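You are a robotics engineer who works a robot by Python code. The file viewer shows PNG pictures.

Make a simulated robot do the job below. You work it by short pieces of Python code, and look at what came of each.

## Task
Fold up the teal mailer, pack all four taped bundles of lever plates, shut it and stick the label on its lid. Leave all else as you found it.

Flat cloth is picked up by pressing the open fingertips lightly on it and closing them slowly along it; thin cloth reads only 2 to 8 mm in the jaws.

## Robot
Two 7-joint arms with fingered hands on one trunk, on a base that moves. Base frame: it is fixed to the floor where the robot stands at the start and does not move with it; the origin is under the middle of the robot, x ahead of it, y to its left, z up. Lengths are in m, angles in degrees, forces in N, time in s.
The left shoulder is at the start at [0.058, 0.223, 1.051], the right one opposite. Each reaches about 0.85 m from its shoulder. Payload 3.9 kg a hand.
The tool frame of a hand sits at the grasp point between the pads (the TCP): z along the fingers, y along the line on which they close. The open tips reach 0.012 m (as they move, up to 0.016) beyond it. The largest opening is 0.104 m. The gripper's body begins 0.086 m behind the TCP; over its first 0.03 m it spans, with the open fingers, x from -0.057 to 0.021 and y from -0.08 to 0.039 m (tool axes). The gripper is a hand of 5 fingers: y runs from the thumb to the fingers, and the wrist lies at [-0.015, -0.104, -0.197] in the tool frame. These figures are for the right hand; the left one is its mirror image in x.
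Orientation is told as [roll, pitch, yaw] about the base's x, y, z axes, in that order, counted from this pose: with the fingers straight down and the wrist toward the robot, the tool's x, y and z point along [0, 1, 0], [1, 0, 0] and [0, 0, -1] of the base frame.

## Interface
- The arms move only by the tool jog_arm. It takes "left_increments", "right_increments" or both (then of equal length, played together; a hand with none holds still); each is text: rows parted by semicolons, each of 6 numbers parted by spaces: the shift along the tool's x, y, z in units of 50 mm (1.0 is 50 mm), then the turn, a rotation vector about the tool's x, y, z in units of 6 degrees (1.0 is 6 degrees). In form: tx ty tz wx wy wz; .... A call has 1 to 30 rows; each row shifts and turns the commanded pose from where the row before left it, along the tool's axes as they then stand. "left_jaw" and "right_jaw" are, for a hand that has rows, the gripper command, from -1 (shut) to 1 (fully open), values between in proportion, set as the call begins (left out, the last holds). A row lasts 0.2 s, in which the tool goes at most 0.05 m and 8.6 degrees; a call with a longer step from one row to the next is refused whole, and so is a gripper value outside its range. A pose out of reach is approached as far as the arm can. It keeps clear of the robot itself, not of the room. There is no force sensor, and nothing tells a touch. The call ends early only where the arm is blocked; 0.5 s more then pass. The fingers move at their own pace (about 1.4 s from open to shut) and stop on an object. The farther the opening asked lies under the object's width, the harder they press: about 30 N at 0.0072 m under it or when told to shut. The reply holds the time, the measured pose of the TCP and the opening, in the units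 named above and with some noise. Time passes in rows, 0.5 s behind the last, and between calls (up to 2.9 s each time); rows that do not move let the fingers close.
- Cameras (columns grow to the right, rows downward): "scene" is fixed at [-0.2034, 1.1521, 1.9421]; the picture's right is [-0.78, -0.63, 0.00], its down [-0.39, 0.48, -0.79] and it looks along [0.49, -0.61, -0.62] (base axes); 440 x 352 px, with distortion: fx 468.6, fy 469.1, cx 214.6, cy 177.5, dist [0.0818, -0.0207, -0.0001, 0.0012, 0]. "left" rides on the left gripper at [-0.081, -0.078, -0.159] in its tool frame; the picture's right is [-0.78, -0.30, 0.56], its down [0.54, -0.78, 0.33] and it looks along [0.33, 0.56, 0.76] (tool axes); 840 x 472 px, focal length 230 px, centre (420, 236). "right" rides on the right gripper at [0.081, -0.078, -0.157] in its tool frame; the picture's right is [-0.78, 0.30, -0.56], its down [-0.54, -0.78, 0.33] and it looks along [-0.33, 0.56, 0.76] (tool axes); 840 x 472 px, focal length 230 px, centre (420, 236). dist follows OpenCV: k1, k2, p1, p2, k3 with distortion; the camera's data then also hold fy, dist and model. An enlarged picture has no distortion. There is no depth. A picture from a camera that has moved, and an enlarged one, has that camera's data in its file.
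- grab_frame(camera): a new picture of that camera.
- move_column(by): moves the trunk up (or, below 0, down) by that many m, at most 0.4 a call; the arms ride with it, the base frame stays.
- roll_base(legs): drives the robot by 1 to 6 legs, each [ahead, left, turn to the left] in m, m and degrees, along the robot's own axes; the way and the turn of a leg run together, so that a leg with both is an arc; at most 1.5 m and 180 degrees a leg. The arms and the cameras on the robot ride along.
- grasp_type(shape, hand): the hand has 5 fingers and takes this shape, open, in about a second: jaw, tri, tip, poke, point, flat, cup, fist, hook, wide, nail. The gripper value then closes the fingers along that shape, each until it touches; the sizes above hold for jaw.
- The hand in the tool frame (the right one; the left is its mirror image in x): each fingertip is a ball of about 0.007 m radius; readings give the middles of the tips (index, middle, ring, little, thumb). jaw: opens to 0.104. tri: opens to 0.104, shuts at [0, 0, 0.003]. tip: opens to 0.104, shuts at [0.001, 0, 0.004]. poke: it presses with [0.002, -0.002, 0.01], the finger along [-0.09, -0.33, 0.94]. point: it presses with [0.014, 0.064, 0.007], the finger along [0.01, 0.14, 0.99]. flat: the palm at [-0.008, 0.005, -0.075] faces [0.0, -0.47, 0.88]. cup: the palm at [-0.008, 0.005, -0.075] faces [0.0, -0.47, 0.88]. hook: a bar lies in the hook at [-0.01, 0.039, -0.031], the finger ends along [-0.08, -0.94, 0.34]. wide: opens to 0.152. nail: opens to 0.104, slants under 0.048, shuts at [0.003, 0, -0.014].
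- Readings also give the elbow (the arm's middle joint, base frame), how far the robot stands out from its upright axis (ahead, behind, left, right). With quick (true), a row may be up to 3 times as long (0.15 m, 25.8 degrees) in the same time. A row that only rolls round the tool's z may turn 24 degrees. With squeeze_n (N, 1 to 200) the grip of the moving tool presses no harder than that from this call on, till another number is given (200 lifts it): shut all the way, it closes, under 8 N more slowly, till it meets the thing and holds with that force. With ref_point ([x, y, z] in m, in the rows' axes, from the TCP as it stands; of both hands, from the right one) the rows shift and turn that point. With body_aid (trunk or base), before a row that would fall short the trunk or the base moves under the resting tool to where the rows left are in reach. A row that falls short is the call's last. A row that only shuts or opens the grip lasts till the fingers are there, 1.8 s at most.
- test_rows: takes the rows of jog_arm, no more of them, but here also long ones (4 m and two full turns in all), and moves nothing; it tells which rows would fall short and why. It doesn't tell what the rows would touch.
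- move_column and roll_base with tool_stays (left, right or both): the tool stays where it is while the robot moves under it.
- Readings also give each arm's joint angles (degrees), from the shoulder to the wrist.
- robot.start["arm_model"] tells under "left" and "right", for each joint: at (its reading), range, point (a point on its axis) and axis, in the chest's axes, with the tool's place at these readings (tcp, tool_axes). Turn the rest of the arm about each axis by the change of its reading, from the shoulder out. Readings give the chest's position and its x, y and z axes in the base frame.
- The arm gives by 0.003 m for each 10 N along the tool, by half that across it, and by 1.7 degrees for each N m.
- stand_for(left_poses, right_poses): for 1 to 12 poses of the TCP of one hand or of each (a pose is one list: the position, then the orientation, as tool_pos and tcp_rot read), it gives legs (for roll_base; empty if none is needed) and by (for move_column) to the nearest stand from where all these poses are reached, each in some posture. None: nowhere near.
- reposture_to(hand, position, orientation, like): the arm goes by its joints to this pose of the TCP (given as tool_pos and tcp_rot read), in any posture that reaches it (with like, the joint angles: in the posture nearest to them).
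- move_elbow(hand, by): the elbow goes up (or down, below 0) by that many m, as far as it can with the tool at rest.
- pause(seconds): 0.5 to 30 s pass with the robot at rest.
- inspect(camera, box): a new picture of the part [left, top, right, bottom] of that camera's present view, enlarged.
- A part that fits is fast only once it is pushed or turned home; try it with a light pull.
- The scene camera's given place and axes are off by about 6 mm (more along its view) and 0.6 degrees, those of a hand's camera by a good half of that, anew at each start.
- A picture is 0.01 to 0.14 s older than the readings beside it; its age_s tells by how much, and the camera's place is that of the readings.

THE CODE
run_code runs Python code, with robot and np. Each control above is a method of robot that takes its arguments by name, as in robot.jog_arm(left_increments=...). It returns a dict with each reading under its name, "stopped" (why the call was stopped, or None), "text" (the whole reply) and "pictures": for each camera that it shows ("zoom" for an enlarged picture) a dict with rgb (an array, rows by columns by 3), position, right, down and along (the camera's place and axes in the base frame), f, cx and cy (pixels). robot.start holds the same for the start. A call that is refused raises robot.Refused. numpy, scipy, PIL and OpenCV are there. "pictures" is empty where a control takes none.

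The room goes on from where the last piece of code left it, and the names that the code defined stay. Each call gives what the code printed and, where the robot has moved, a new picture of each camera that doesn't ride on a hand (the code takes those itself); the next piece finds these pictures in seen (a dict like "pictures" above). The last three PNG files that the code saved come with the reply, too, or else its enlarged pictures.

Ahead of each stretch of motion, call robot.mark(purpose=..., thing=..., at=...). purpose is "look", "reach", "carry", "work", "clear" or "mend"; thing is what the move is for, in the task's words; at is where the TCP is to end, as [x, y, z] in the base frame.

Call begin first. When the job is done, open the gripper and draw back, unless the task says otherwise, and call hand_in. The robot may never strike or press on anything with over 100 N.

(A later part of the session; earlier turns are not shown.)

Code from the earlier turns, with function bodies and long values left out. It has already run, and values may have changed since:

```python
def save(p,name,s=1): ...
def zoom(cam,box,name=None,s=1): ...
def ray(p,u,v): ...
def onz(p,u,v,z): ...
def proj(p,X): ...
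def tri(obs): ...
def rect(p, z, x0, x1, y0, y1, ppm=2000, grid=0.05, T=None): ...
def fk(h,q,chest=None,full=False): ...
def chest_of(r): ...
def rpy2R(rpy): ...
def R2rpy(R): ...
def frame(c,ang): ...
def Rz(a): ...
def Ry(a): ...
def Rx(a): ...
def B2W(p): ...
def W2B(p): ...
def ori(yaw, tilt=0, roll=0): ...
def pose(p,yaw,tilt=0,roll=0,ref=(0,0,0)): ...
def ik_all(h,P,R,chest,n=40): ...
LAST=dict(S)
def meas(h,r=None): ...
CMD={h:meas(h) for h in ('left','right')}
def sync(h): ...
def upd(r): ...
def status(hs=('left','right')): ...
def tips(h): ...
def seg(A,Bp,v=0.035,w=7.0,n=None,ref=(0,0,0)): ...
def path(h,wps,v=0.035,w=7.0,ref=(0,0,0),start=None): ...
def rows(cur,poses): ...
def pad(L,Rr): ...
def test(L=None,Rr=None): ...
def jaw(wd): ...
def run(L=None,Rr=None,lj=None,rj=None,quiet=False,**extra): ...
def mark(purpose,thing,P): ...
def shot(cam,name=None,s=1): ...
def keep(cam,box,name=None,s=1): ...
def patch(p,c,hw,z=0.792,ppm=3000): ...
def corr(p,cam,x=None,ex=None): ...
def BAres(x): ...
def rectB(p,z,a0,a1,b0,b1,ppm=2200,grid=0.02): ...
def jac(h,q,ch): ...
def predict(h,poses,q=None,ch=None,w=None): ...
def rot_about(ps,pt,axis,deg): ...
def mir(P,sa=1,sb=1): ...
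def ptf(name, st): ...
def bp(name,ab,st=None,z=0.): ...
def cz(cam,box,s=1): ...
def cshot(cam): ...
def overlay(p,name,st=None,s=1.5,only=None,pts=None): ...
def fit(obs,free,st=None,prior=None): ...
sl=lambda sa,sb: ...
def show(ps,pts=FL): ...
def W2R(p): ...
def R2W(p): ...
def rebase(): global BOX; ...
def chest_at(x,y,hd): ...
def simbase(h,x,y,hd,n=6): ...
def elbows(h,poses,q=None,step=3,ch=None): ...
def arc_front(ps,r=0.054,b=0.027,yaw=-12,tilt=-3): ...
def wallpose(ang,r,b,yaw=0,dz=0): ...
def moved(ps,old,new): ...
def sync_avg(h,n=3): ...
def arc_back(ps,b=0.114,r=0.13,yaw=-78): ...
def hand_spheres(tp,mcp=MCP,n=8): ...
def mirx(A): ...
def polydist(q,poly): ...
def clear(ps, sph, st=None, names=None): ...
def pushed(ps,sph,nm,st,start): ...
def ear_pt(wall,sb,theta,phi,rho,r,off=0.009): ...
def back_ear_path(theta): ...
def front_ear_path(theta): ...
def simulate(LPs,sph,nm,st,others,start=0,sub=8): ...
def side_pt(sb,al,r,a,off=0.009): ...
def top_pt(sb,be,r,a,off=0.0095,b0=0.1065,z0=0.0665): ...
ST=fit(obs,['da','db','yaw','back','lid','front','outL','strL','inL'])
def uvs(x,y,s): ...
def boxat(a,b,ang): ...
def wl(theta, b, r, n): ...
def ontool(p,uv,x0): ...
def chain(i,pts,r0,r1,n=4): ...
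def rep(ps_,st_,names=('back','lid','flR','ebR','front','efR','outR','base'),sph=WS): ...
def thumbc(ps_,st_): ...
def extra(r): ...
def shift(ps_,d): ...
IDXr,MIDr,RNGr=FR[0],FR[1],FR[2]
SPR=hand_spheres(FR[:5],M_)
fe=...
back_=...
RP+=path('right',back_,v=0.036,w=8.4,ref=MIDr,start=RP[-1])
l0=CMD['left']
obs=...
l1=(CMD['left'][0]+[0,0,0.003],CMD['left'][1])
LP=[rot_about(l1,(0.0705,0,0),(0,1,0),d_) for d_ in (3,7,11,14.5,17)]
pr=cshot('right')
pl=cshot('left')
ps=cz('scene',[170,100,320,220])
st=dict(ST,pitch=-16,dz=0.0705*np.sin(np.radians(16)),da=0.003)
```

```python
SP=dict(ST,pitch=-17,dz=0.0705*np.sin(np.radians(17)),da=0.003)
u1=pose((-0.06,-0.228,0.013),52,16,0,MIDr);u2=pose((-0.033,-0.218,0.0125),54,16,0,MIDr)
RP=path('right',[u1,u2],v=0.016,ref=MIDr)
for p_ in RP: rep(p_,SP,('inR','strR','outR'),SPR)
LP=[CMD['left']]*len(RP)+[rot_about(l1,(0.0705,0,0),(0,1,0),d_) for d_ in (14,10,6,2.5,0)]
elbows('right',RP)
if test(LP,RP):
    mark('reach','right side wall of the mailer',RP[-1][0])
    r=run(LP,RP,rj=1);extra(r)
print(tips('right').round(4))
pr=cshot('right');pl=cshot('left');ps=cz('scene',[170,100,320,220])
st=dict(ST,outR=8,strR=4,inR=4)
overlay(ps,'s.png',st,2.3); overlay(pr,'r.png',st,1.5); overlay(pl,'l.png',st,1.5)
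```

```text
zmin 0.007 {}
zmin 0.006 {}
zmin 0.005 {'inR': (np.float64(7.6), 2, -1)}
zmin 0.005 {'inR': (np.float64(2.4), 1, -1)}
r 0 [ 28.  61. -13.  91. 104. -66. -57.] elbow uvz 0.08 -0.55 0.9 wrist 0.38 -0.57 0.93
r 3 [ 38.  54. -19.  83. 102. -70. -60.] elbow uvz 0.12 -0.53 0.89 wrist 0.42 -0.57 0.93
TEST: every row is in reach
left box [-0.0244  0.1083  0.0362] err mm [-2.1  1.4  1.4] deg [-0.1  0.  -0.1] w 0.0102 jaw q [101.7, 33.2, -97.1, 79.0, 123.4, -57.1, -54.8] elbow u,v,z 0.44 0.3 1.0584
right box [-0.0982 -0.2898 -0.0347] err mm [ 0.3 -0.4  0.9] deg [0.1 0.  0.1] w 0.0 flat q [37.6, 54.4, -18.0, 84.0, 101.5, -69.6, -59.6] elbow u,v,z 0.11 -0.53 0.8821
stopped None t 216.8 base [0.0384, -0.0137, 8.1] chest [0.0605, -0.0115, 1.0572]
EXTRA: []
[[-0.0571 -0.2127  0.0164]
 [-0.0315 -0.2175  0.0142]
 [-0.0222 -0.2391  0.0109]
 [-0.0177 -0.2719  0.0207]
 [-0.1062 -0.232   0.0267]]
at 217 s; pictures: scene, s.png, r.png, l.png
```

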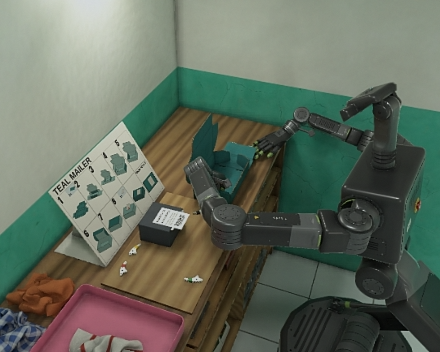

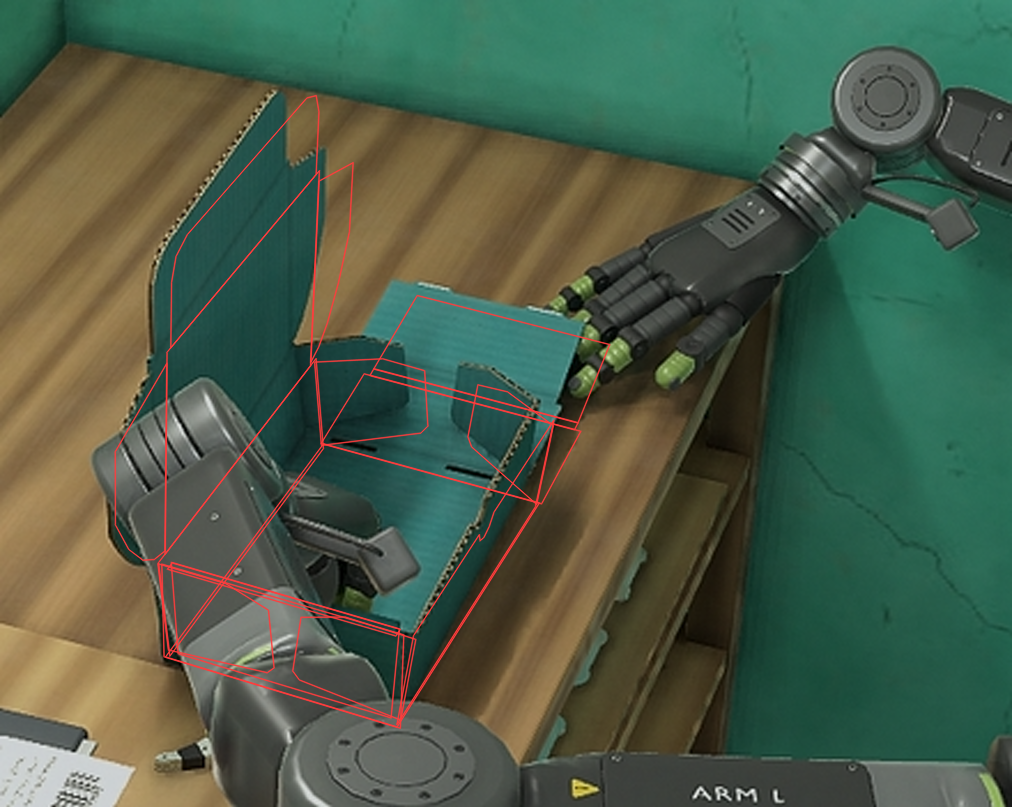

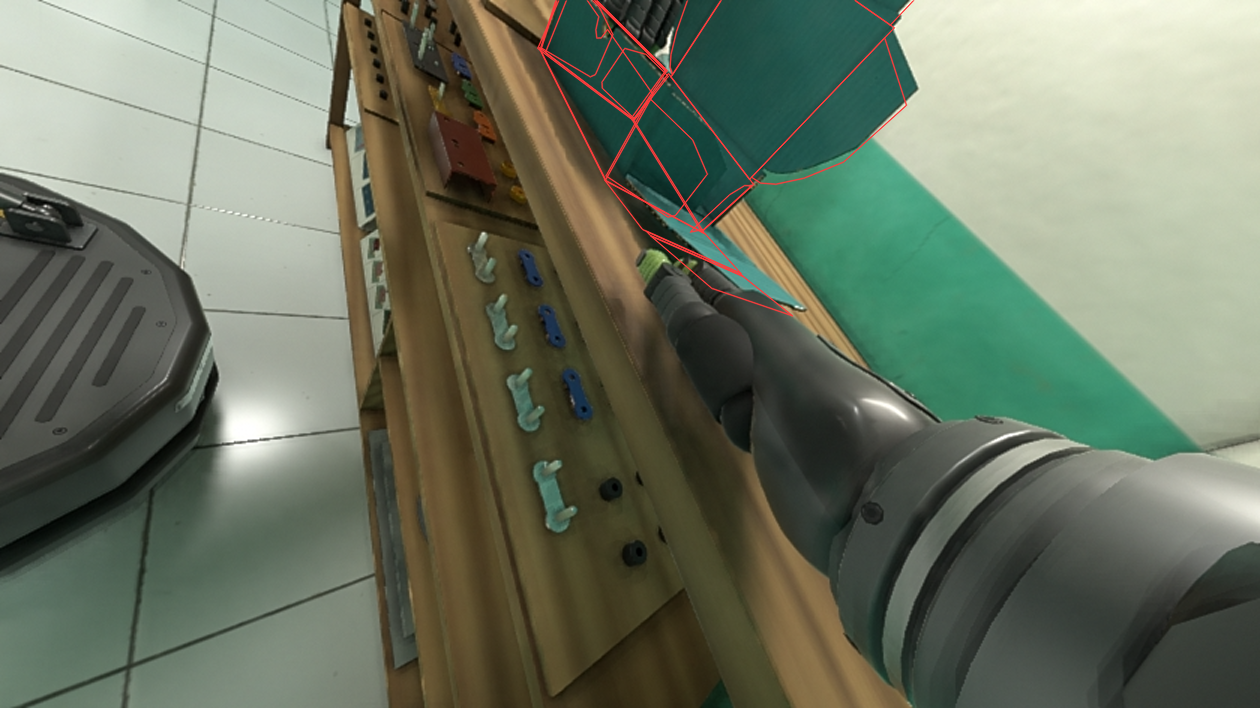

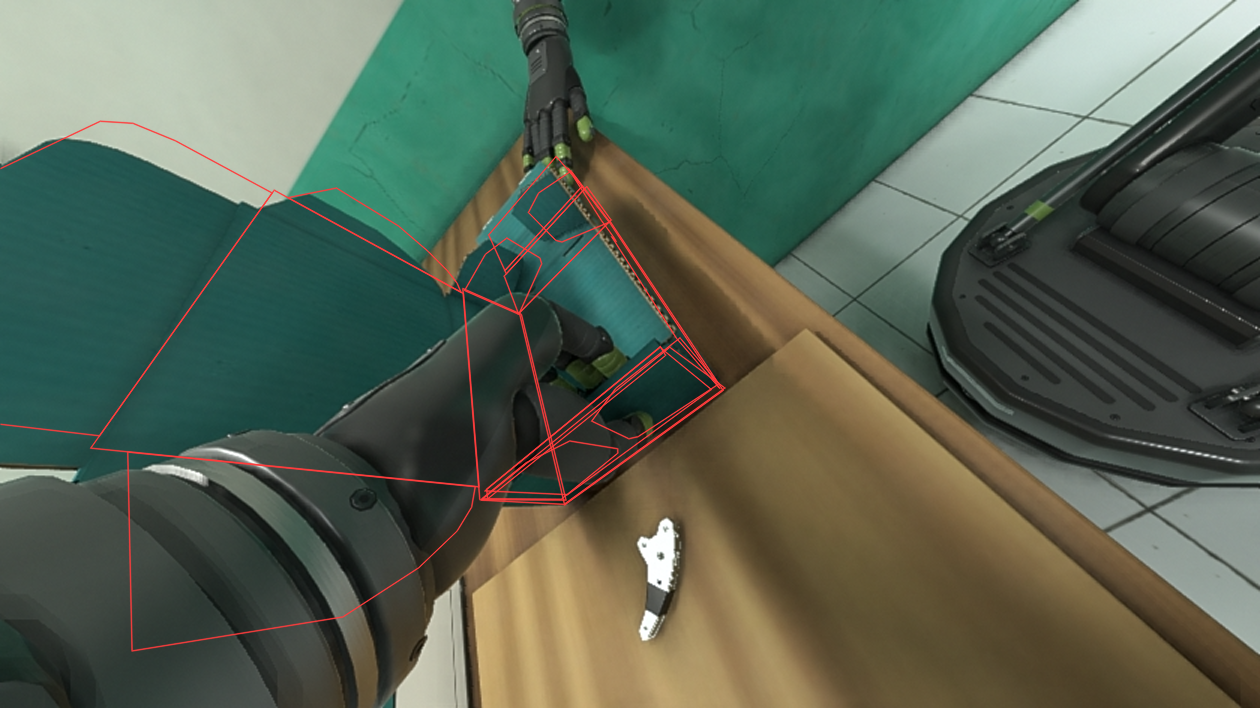

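```python
FO=np.array([0.011,0.059,0.004]);TO=np.array([0,-0.0595,0.002])
c=CMD['left']
lh=pose((0.0,-0.146,0.112),-90,13,0,FO)
LP=[c,c]+path('left',[shift(c,(0,0.0,0.035)),pose((-0.02,0.075,0.105),-90,6),lh],v=0.035)
elbows('left',LP)
if test(LP):
    mark('reach','right ears of the mailer',LP[-1][0])
    r=run(LP,lj=1);extra(r)
print(tips('left').round(4))
pr=cshot('right');pl=cshot('left');ps=cz('scene',[170,100,320,220])
overlay(ps,'s.png',st,2.3); save(pr,'r.png',1.5); overlay(pl,'l.png',st,1.5)
```

```text
l 0 [101.  32. -97.  78. 123. -57. -55.] elbow uvz 0.44 0.3 1.06 wrist 0.63 0.06 1.03
l 3 [106.  32. -96.  78. 125. -58. -49.] elbow uvz 0.44 0.29 1.08 wrist 0.62 0.05 1.08
l 6 [106.  22. -94.  72. 126. -53. -44.] elbow uvz 0.45 0.24 1.08 wrist 0.62 -0.01 1.08
l 9 [103.   7. -92.  58. 127. -50. -45.] elbow uvz 0.45 0.15 1.07 wrist 0.62 -0.1 1.07
TEST: every row is in reach
left box [-0.0126 -0.0876  0.1074] err mm [-1.6  0.   4.8] deg [ 0.2 -0.2  0. ] w 0.098 jaw q [103.5, 8.1, -92.3, 59.4, 126.3, -49.9, -44.1] elbow u,v,z 0.45 0.16 1.0737
stopped None t 224.2 base [0.0384, -0.0137, 8.1] chest [0.0614, -0.0129, 1.0572]
EXTRA: []
[[-0.0183 -0.1444  0.1165]
 [-0.0019 -0.147   0.1163]
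 [ 0.0153 -0.1465  0.1199]
 [ 0.03   -0.1384  0.1389]
 [-0.0124 -0.0303  0.0932]]
at 224 s; pictures: scene, s.png, r.png, l.png
```

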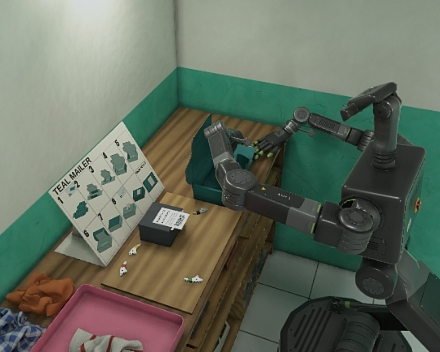

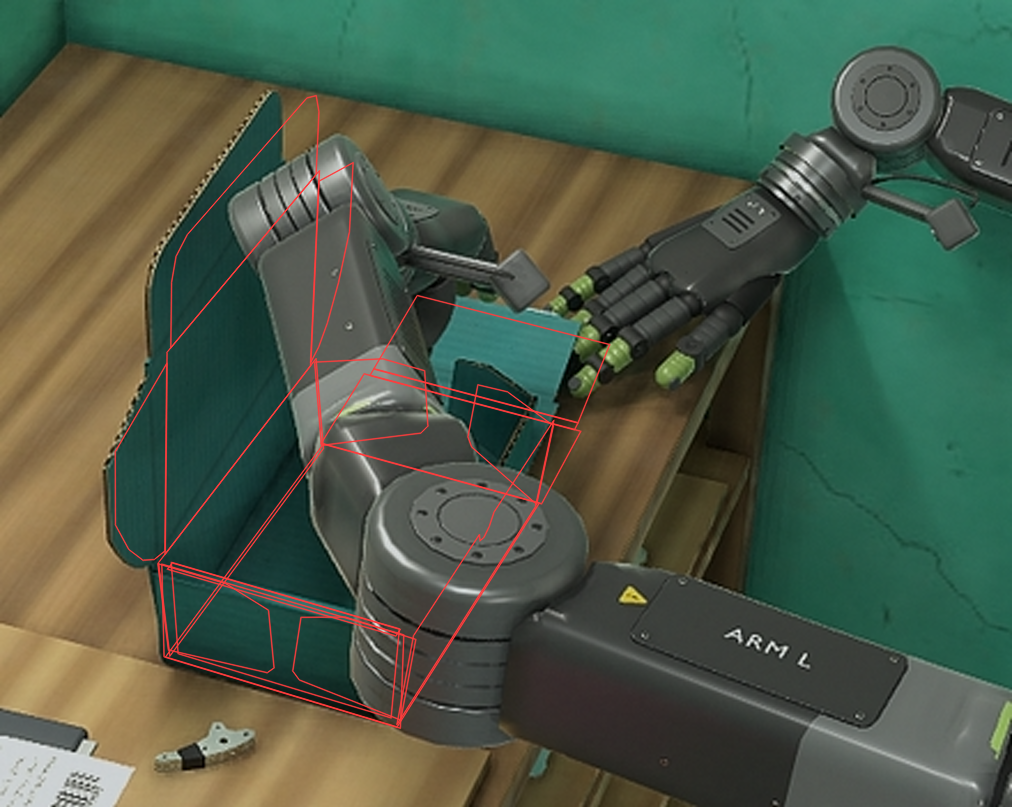

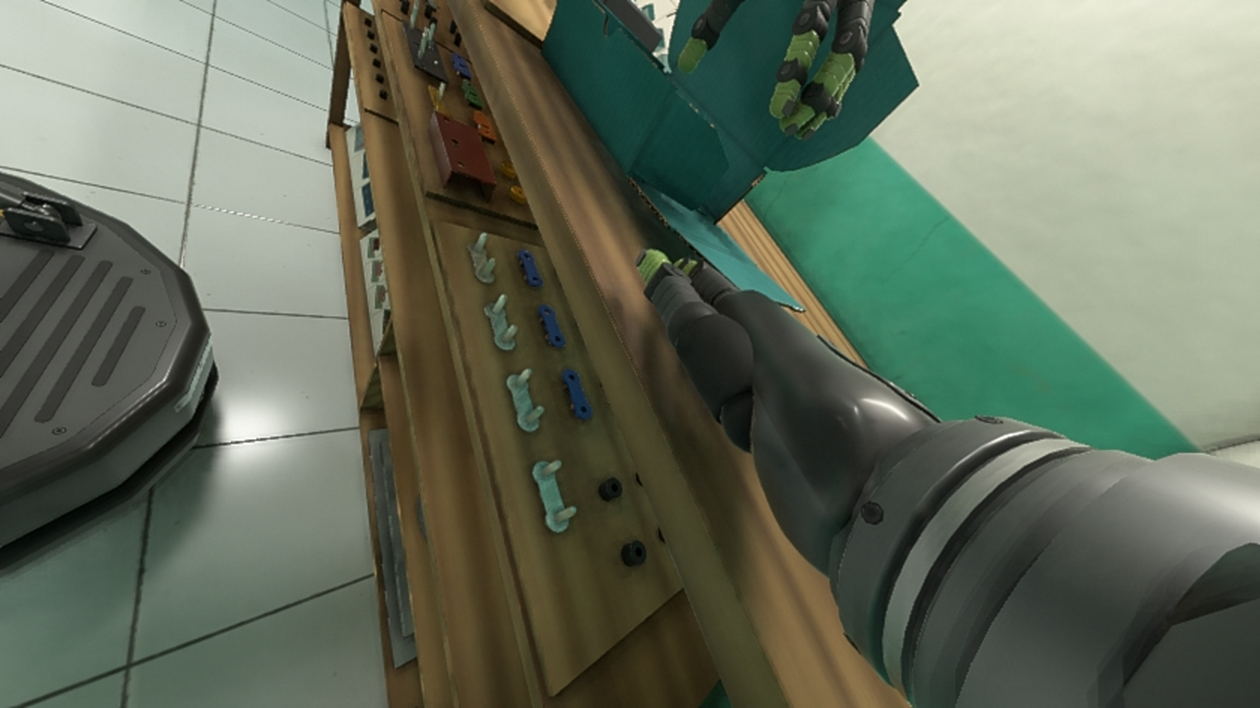

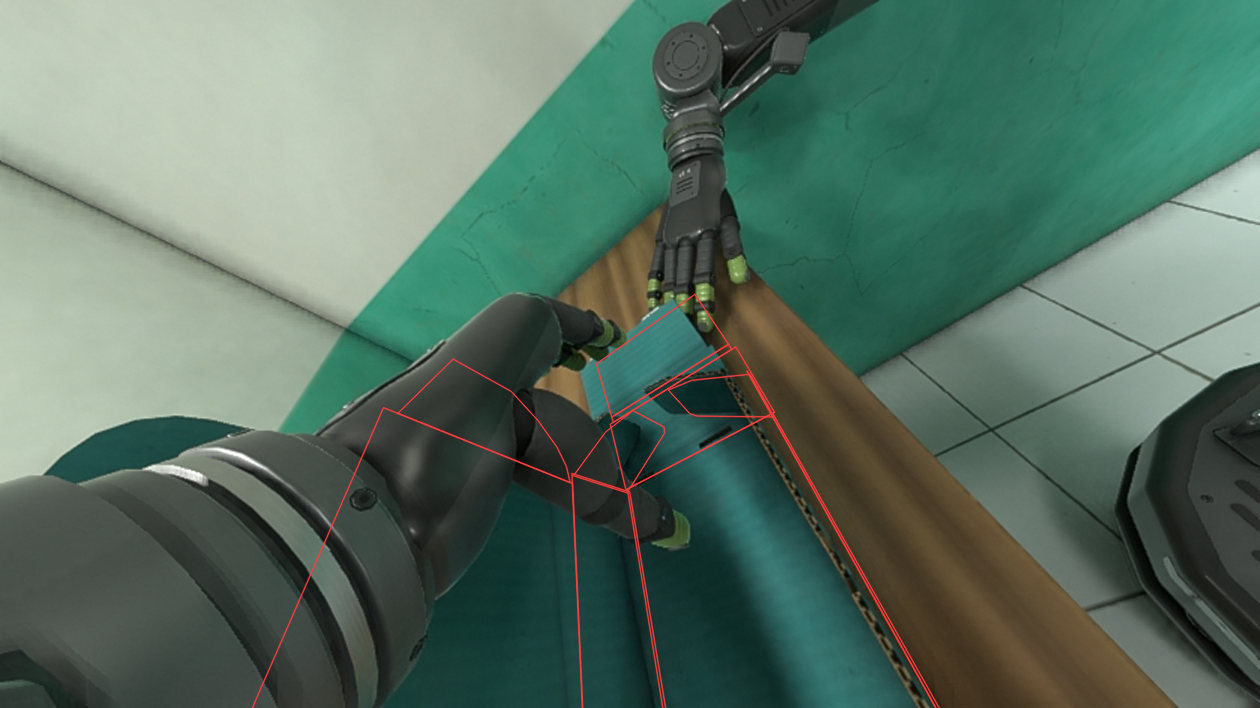

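```python
zs=cz('scene',[180,170,250,226]);save(zs,'zs.png',2.3)
zl=cz('left',[380,180,540,320]);save(zl,'zl.png',1.2)
zr=cz('right',[340,0,630,230]);save(zr,'zr.png',1.2)
```

```text
at 228 s; pictures: zs.png, zl.png, zr.png
```

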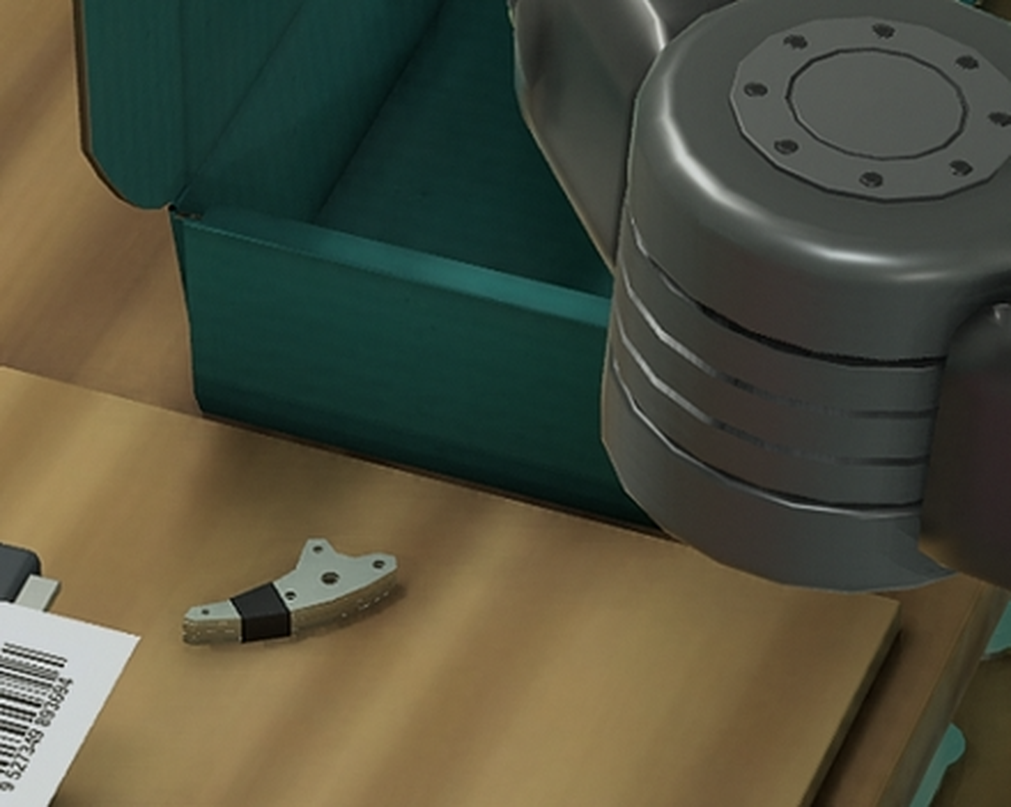

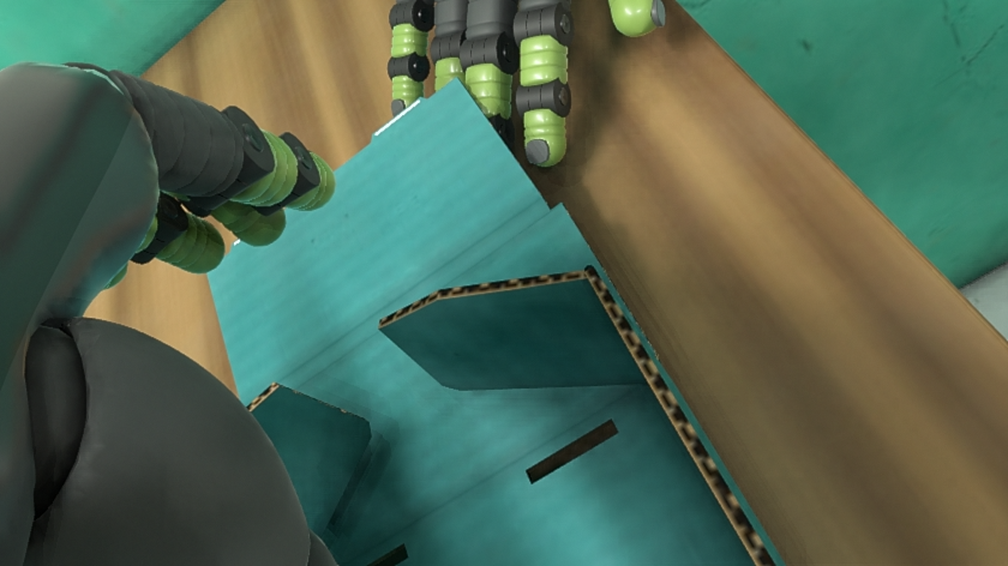

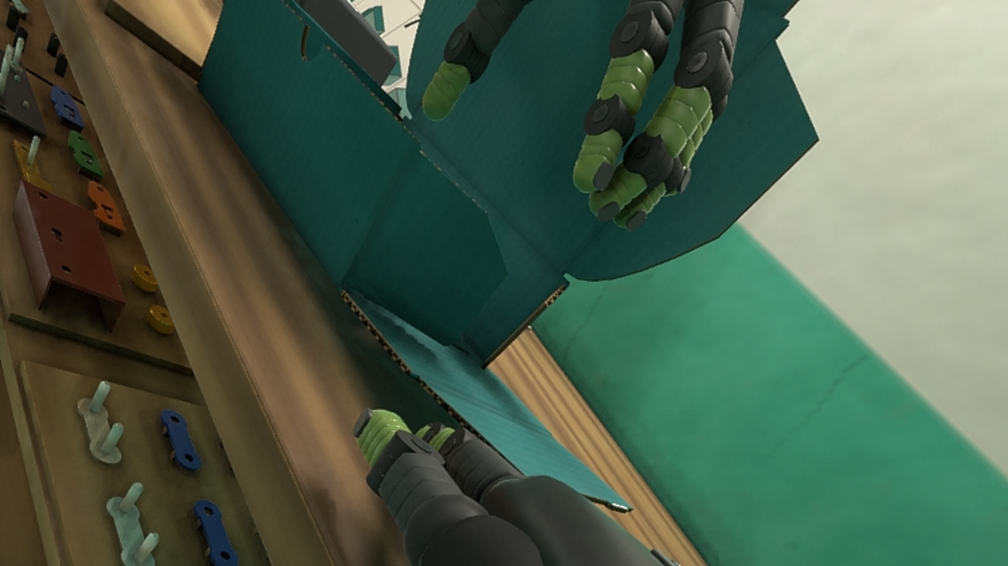

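```python
obs=[(zl,'inR',(-0.064,-0.2445),uvs(456,79,1.2)),(zl,'outR',(-0.071,-0.1745),uvs(561,204,1.2)),(zl,'front',(-0.1355,-0.1055),uvs(592,268,1.2)),(zl,'efR',(-0.117,-0.1705),uvs(380,326,1.2)),(zl,'base',(-0.0368,-0.1018),uvs(572,451,1.2)),(zl,'ebR',(0.117,-0.1705),uvs(277,384,1.2)),(zl,'inR',(0.064,-0.2445),uvs(208,277,1.2)),
(zr,'outR',(-0.071,-0.1085),uvs(342,289,1.2)),(zr,'base',(-0.0695,0.1085),uvs(199,84,1.2)),(zr,'flR',(0.243,-0.1535),uvs(819,139,1.2)),(zr,'flR',(0.195,-0.1535),uvs(720,236,1.2)),(zr,'efR',(-0.117,-0.1705),uvs(488,211,1.2)),(zr,'ebR',(0.117,-0.1705),uvs(563,285,1.2)),
(zs,'outL',(0.071,0.1745),uvs(184,221,2.3)),(zs,'base',(0.0695,0.1085),uvs(202,410,2.3)),(zs,'back',(0.1345,0.1055),uvs(171,209,2.3)),(ps,'efR',(-0.117,-0.1705),uvs(457,362,2.3)),(ps,'inR',(-0.064,-0.2445),uvs(579,323,2.3)),(ps,'front',(-0.1325,-0.1055),uvs(534,402,2.3))]
obs=[o for o in obs if not(o[0] is zr and o[1]=='ebR')]
st=fit(obs,['da','db','dz','yaw','pitch','roll','front','back','lid','ebR','efR','outR','strR'],dict(ST,outR=6))
overlay(zl,'zl.png',st,1.2);overlay(zr,'zr.png',st,1.2)
for nm,ab in (('efR',(-0.117,-0.1705)),('ebR',(0.117,-0.1705)),('inR',(-0.064,-0.2445)),('base',(0,-0.1085)),('base',(0,0.1085))): print(nm,bp(nm,ab,st).round(4))
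```

```text
{'da': 0.0068, 'db': -0.0015, 'dz': 0.0043, 'yaw': 3.1, 'pitch': -0.4, 'roll': -3.7, 'front': 80.0, 'back': 84.7, 'lid': 8.6, 'ebR': 55.8, 'efR': 64.5, 'outR': 3.5, 'strR': 3.7} res mm [ 0.5  0.4  1.7  1.6  1.5  1.1  1.7  0.8  1.3  0.6  0.7 24.4  0.4  0.8  2.4  0.6  2.3  3.4]
efR [-0.0053 -0.1308  0.071 ]
ebR [ 0.0342 -0.1377  0.0666]
inR [-0.0439 -0.2469  0.0355]
base [ 0.0126 -0.1096  0.0137]
base [ 0.0009  0.1066 -0.0001]
at 228 s; pictures: zl.png, zr.png
```

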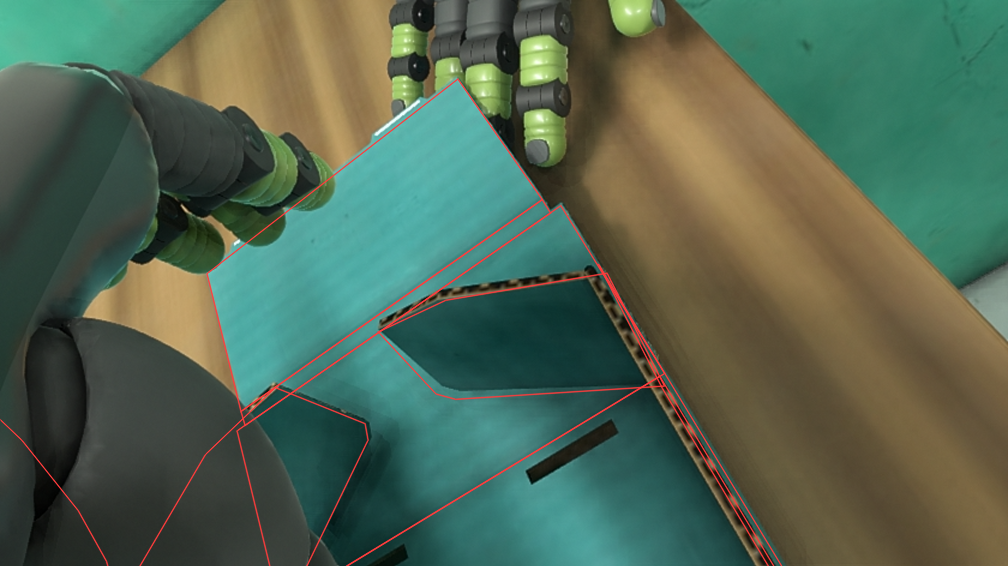

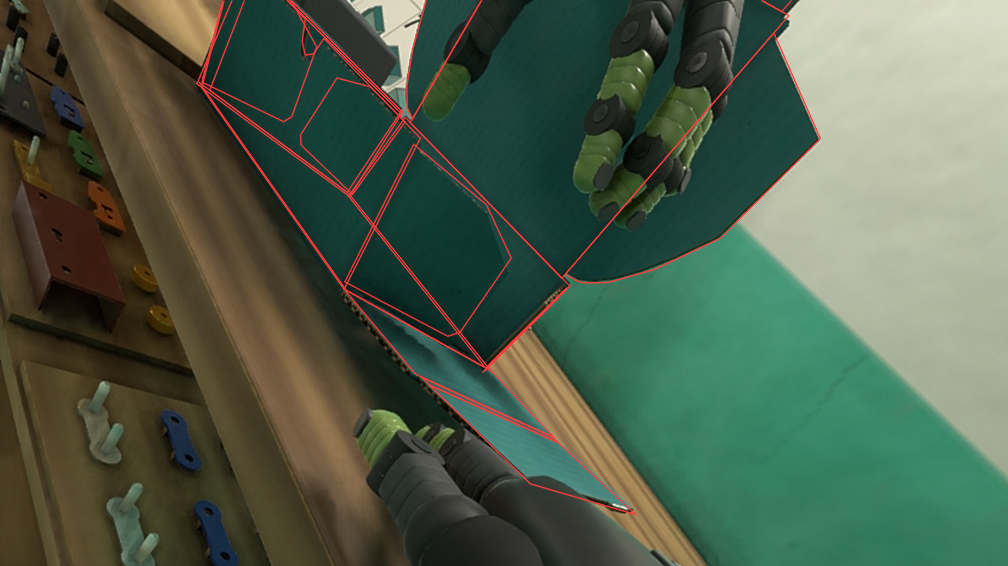

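```python
ST.update(st);rebase();SR=dict(ST);ST.update(dz=0,roll=0,pitch=0,front=81)
for nm,ab in (('efR',(-0.117,-0.1705)),('ebR',(0.117,-0.1705))): print(nm,bp(nm,ab,SR).round(4))
OT=np.array(LAST['left_fingertips']);FO=OT[1];TO=OT[4];print(OT)
w1=pose((-0.0055,-0.156,0.085),-90,11,0,FO);w2=pose((-0.0055,-0.156,0.041),-90,10,0,FO);w3=pose((-0.0055,-0.128,0.039),-90,10,0,FO);w4=pose((-0.003,-0.102,0.037),-90,10,0,FO)
tb=W2B(w4[0]+w4[1]@TO);print(tb)
w5=pose((tb[0],tb[1],0.0035),-90,11,0,TO)
LP=path('left',[w1,w2],v=0.025)+path('left',[w3,w4],v=0.014,start=w2)+seg(w4,w5,n=2)
for p_ in (w2,w3,w4,w5): show(p_,OT)
if test(LP):
    mark('work','right ears of the mailer',LP[-1][0])
    r=run(LP);extra(r)
print(tips('left').round(4),tips('right').round(4))
pr=cshot('right');pl=cshot('left');ps=cz('scene',[170,100,320,220])
ST.update(efR=103,ebR=103,outR=9,strR=3,inR=3)
overlay(ps,'s.png',ST,2.3); overlay(pr,'r.png',ST,1.5); overlay(pl,'l.png',ST,1.5)
```

```text
box in room [-0.0117  0.1587  0.    ] 0.1
efR [-0.019  -0.1285  0.071 ]
ebR [ 0.02   -0.1375  0.0666]
[[-0.0057  0.0574  0.0037]
 [ 0.0107  0.0599  0.0045]
 [ 0.0279  0.0602  0.001 ]
 [ 0.0427  0.0565 -0.0193]
 [ 0.0002 -0.059   0.0012]]
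[-0.0135  0.0157  0.0196]
[[-0.022, -0.153, 0.041], [-0.006, -0.156, 0.041], [0.012, -0.156, 0.044], [0.026, -0.149, 0.064], [-0.016, -0.038, 0.024]]
[[-0.022, -0.125, 0.039], [-0.006, -0.128, 0.039], [0.012, -0.128, 0.042], [0.026, -0.121, 0.062], [-0.016, -0.01, 0.022]]
[[-0.019, -0.099, 0.037], [-0.003, -0.102, 0.037], [0.014, -0.102, 0.04], [0.029, -0.095, 0.06], [-0.013, 0.016, 0.02]]
[[-0.019, -0.099, 0.023], [-0.003, -0.102, 0.023], [0.014, -0.101, 0.026], [0.029, -0.094, 0.046], [-0.013, 0.016, 0.003]]
TEST: every row is in reach
left box [-0.0142 -0.0396  0.0216] err mm [-0.5  2.5  5.7] deg [ 0.3 -0.2 -0.1] w 0.0952 jaw q [97.8, 14.4, -97.0, 65.3, 123.4, -43.2, -45.4] elbow u,v,z 0.45 0.19 1.0336
stopped None t 232.3 base [0.0384, -0.0137, 8.1] chest [0.0604, -0.0128, 1.0558]
EXTRA: []
[[-0.0197 -0.098   0.0301]
 [-0.0036 -0.0993  0.0283]
 [ 0.0136 -0.0989  0.0319]
 [ 0.0283 -0.0915  0.0512]
 [-0.0125  0.0197  0.0101]] [[-0.0756 -0.2078  0.015 ]
 [-0.0527 -0.2151  0.0113]
 [-0.0422 -0.2362  0.0095]
 [-0.0395 -0.269   0.0195]
 [-0.1257 -0.2242  0.0253]]
at 233 s; pictures: scene, s.png, r.png, l.png
```

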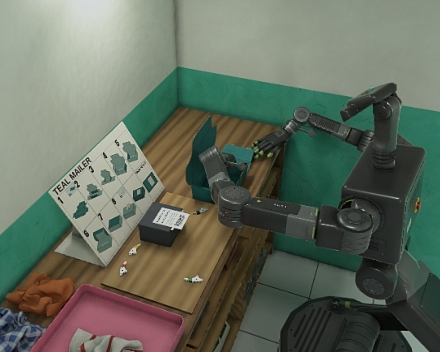

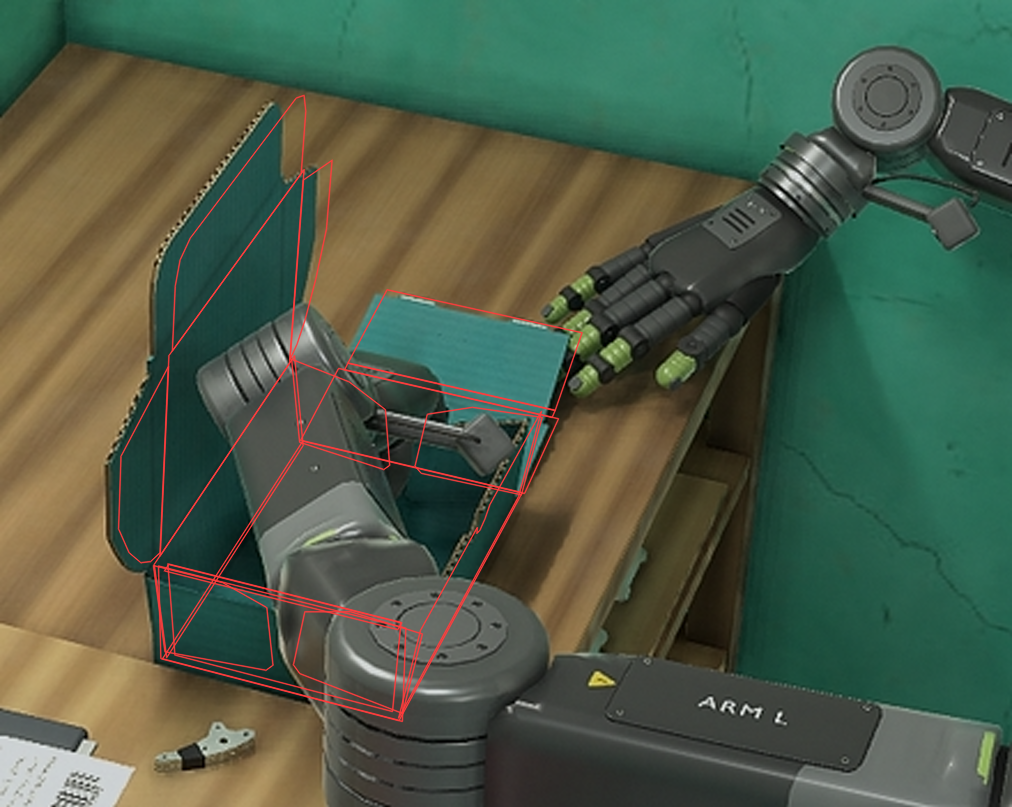

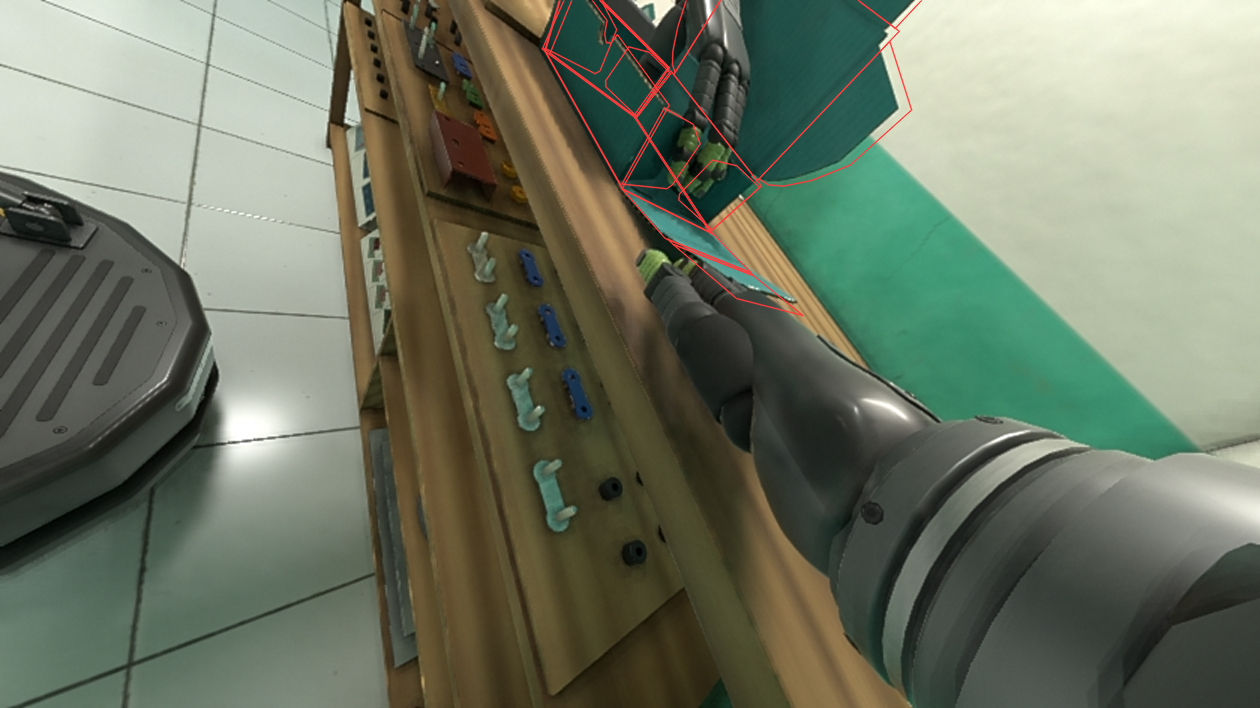

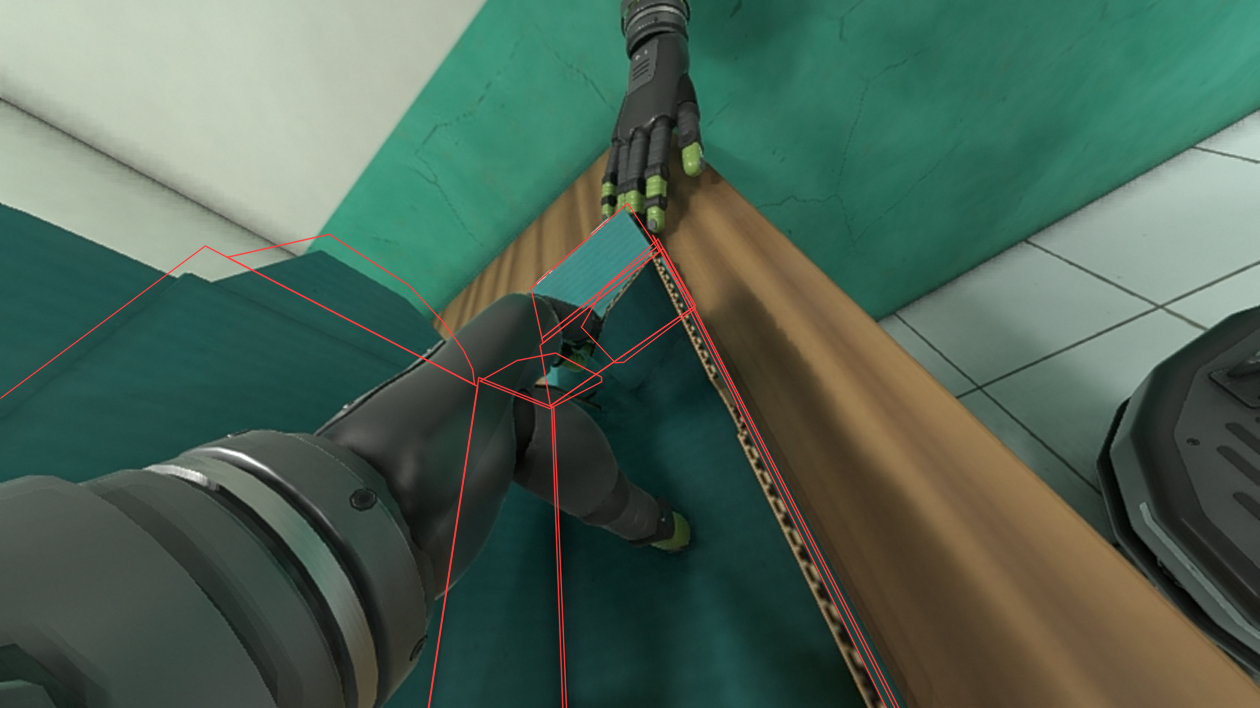

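```python
obs=[(ps,'inR',(0.064,-0.2445),uvs(376,295,2.3)),(ps,'inR',(-0.064,-0.2445),uvs(567,335,2.3)),(ps,'flR',(0.243,-0.1535),uvs(317,168,2.3)),(ps,'flL',(0.243,0.1535),uvs(108,456,2.3)),(ps,'base',(0.0695,0.1085),uvs(155,664,2.3)),(ps,'outL',(0.071,0.1745),uvs(149,576,2.3)),(ps,'front',(-0.1355,-0.1055),uvs(526,420,2.3)),(ps,'outR',(-0.071,-0.1745),uvs(548,425,2.3)),
(pl,'inR',(-0.064,-0.2445),uvs(624,209,1.5)),(pl,'front',(-0.1355,-0.1055),uvs(653,256,1.5)),(pl,'flR',(0.243,-0.1535),uvs(322,250,1.5)),(pl,'front',(-0.1355,0.011),uvs(742,436,1.5)),(pr,'flR',(0.243,-0.1535),uvs(898,108,1.5)),(pr,'outR',(-0.071,-0.1085),uvs(622,181,1.5)),(pr,'inR',(0.064,-0.2445),uvs(793,300,1.5))]
st=fit(obs,['da','db','yaw','front','back','lid','outR','strR'])
ST.update(st);rebase();print(tips('right').round(4),tips('left').round(4))
RPw=[pose(p_,yw,t_,0,MIDr) for p_,yw,t_ in (((-0.050,-0.212,0.026),55,17,),((-0.042,-0.200,0.042),57,18),((-0.034,-0.182,0.046),60,18),((-0.028,-0.164,0.042),64,17),((-0.024,-0.151,0.043),68,16),((-0.021,-0.140,0.047),71,15),((-0.02,-0.131,0.050),74,14))]
simulate(RPw,SPR,'outR',dict(ST,strR=0,inR=0),['inR','front','base'],start=12)
elbows('right',RPw,step=2)
```

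```text
{'da': 0.0021, 'db': 0.0104, 'yaw': 0.5, 'front': 82.2, 'back': 77.1, 'lid': 19.8, 'outR': 8.9, 'strR': 5.5} res mm [1.2 2.3 1.3 7.  3.6 0.7 1.8 0.7 0.5 4.4 0.8 0.8 1.5 2.1 6.4]
box in room [-0.0096  0.1691  0.    ] 0.6
[[-0.0794 -0.2175  0.015 ]
 [-0.0566 -0.225   0.0113]
 [-0.0463 -0.2462  0.0095]
 [-0.0439 -0.2791  0.0195]
 [-0.1297 -0.2335  0.0253]] [[-0.0227 -0.1082  0.0301]
 [-0.0066 -0.1096  0.0283]
 [ 0.0106 -0.1094  0.0319]
 [ 0.0254 -0.1021  0.0512]
 [-0.0145  0.0095  0.0101]]
outR 12 finger 0 side 1.0 gap 28.6 at [-0.074 -0.211] | zmin 0.019 {'inR': (-8, 2)}
outR 12 finger 0 side 1.0 gap 28.2 at [-0.066 -0.204] | zmin 0.035 {'inR': (11, 2)}
outR 12 finger 1 side 1.0 gap 23.5 at [-0.034 -0.19 ] | zmin 0.039 {'inR': (12, 3)}
outR 12 finger 1 side 1.0 gap 19.6 at [-0.028 -0.171] | zmin 0.035 {}
outR 12 finger 2 side 1.0 gap 22.6 at [-0.008 -0.175] | zmin 0.036 {}
outR 12 finger 2 side 1.0 gap 29.1 at [-0.005 -0.164] | zmin 0.040 {}
outR 12 finger 3 side 1.0 gap 31.7 at [ 0.013 -0.186] | zmin 0.043 {}
r 0 [ 43.  51. -20.  79. 102. -75. -63.] elbow uvz 0.14 -0.53 0.89 wrist 0.44 -0.57 0.93
r 2 [ 51.  47. -23.  75. 101. -79. -64.] elbow uvz 0.18 -0.51 0.89 wrist 0.47 -0.55 0.95
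r 4 [ 59.  41. -28.  67.  99. -86. -69.] elbow uvz 0.22 -0.49 0.9 wrist 0.51 -0.53 0.96
r 6 [ 65.  37. -32.  61.  98. -91. -73.] elbow uvz 0.25 -0.48 0.91 wrist 0.54 -0.52 0.97
at 233 s; pictures: none, as the robot has not moved
```

```python
RP=[pose(p_,yw,t_,0,MIDr) for p_,yw,t_ in (((-0.051,-0.220,0.020),52,17),((-0.045,-0.211,0.031),54,17),((-0.040,-0.200,0.042),56,18),((-0.034,-0.183,0.047),59,18),((-0.029,-0.167,0.044),62,17),((-0.025,-0.154,0.042),65,16),((-0.022,-0.144,0.043),68,15),((-0.02,-0.1355,0.045),70,15))]
if test(None,RP):
    mark('work','right side wall of the mailer',RP[-1][0])
    r=run(None,RP,rj=1);extra(r)
status(['left']);print(tips('left').round(4),tips('right').round(4))
pr=cshot('right');pl=cshot('left');ps=cz('scene',[170,100,320,220])
ST.update(efR=95,ebR=95,outR=68,strR=8,inR=8,back=85,lid=8)
overlay(ps,'s.png',ST,2.3); overlay(pr,'r.png',ST,1.5); overlay(pl,'l.png',ST,1.5)
```

```text
TEST: every row is in reach
right box [-0.0637 -0.222   0.0052] err mm [-0.1  0.9  6.6] deg [ 1.9 -1.3  0.9] w 0.0 flat q [60.5, 39.0, -28.2, 66.6, 99.6, -87.3, -70.0] elbow u,v,z 0.23 -0.48 0.8974
stopped None t 236.9 base [0.0384, -0.0137, 8.1] chest [0.0593, -0.0115, 1.0557]
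EXTRA: []
left box [-0.0156 -0.0493  0.0226] err mm [0.6 2.9 6.7] deg [ 0.8 -0.2  0.1] w 0.0921 jaw q [97.9, 14.3, -97.1, 64.8, 123.5, -43.7, -45.5] elbow u,v,z 0.46 0.2 1.0384
stopped None t 236.9 base [0.0384, -0.0137, 8.1] chest [0.0593, -0.0115, 1.0557]
[[-0.0216 -0.0997  0.0276]
 [-0.0055 -0.1075  0.0285]
 [ 0.0119 -0.1089  0.0324]
 [ 0.0279 -0.1039  0.0522]
 [-0.015   0.0075  0.0115]] [[-0.0489 -0.1335  0.0687]
 [-0.0214 -0.135   0.056 ]
 [-0.0061 -0.1518  0.0535]
 [ 0.0073 -0.1825  0.0624]
 [-0.0891 -0.1698  0.0669]]
at 237 s; pictures: scene, s.png, r.png, l.png
```

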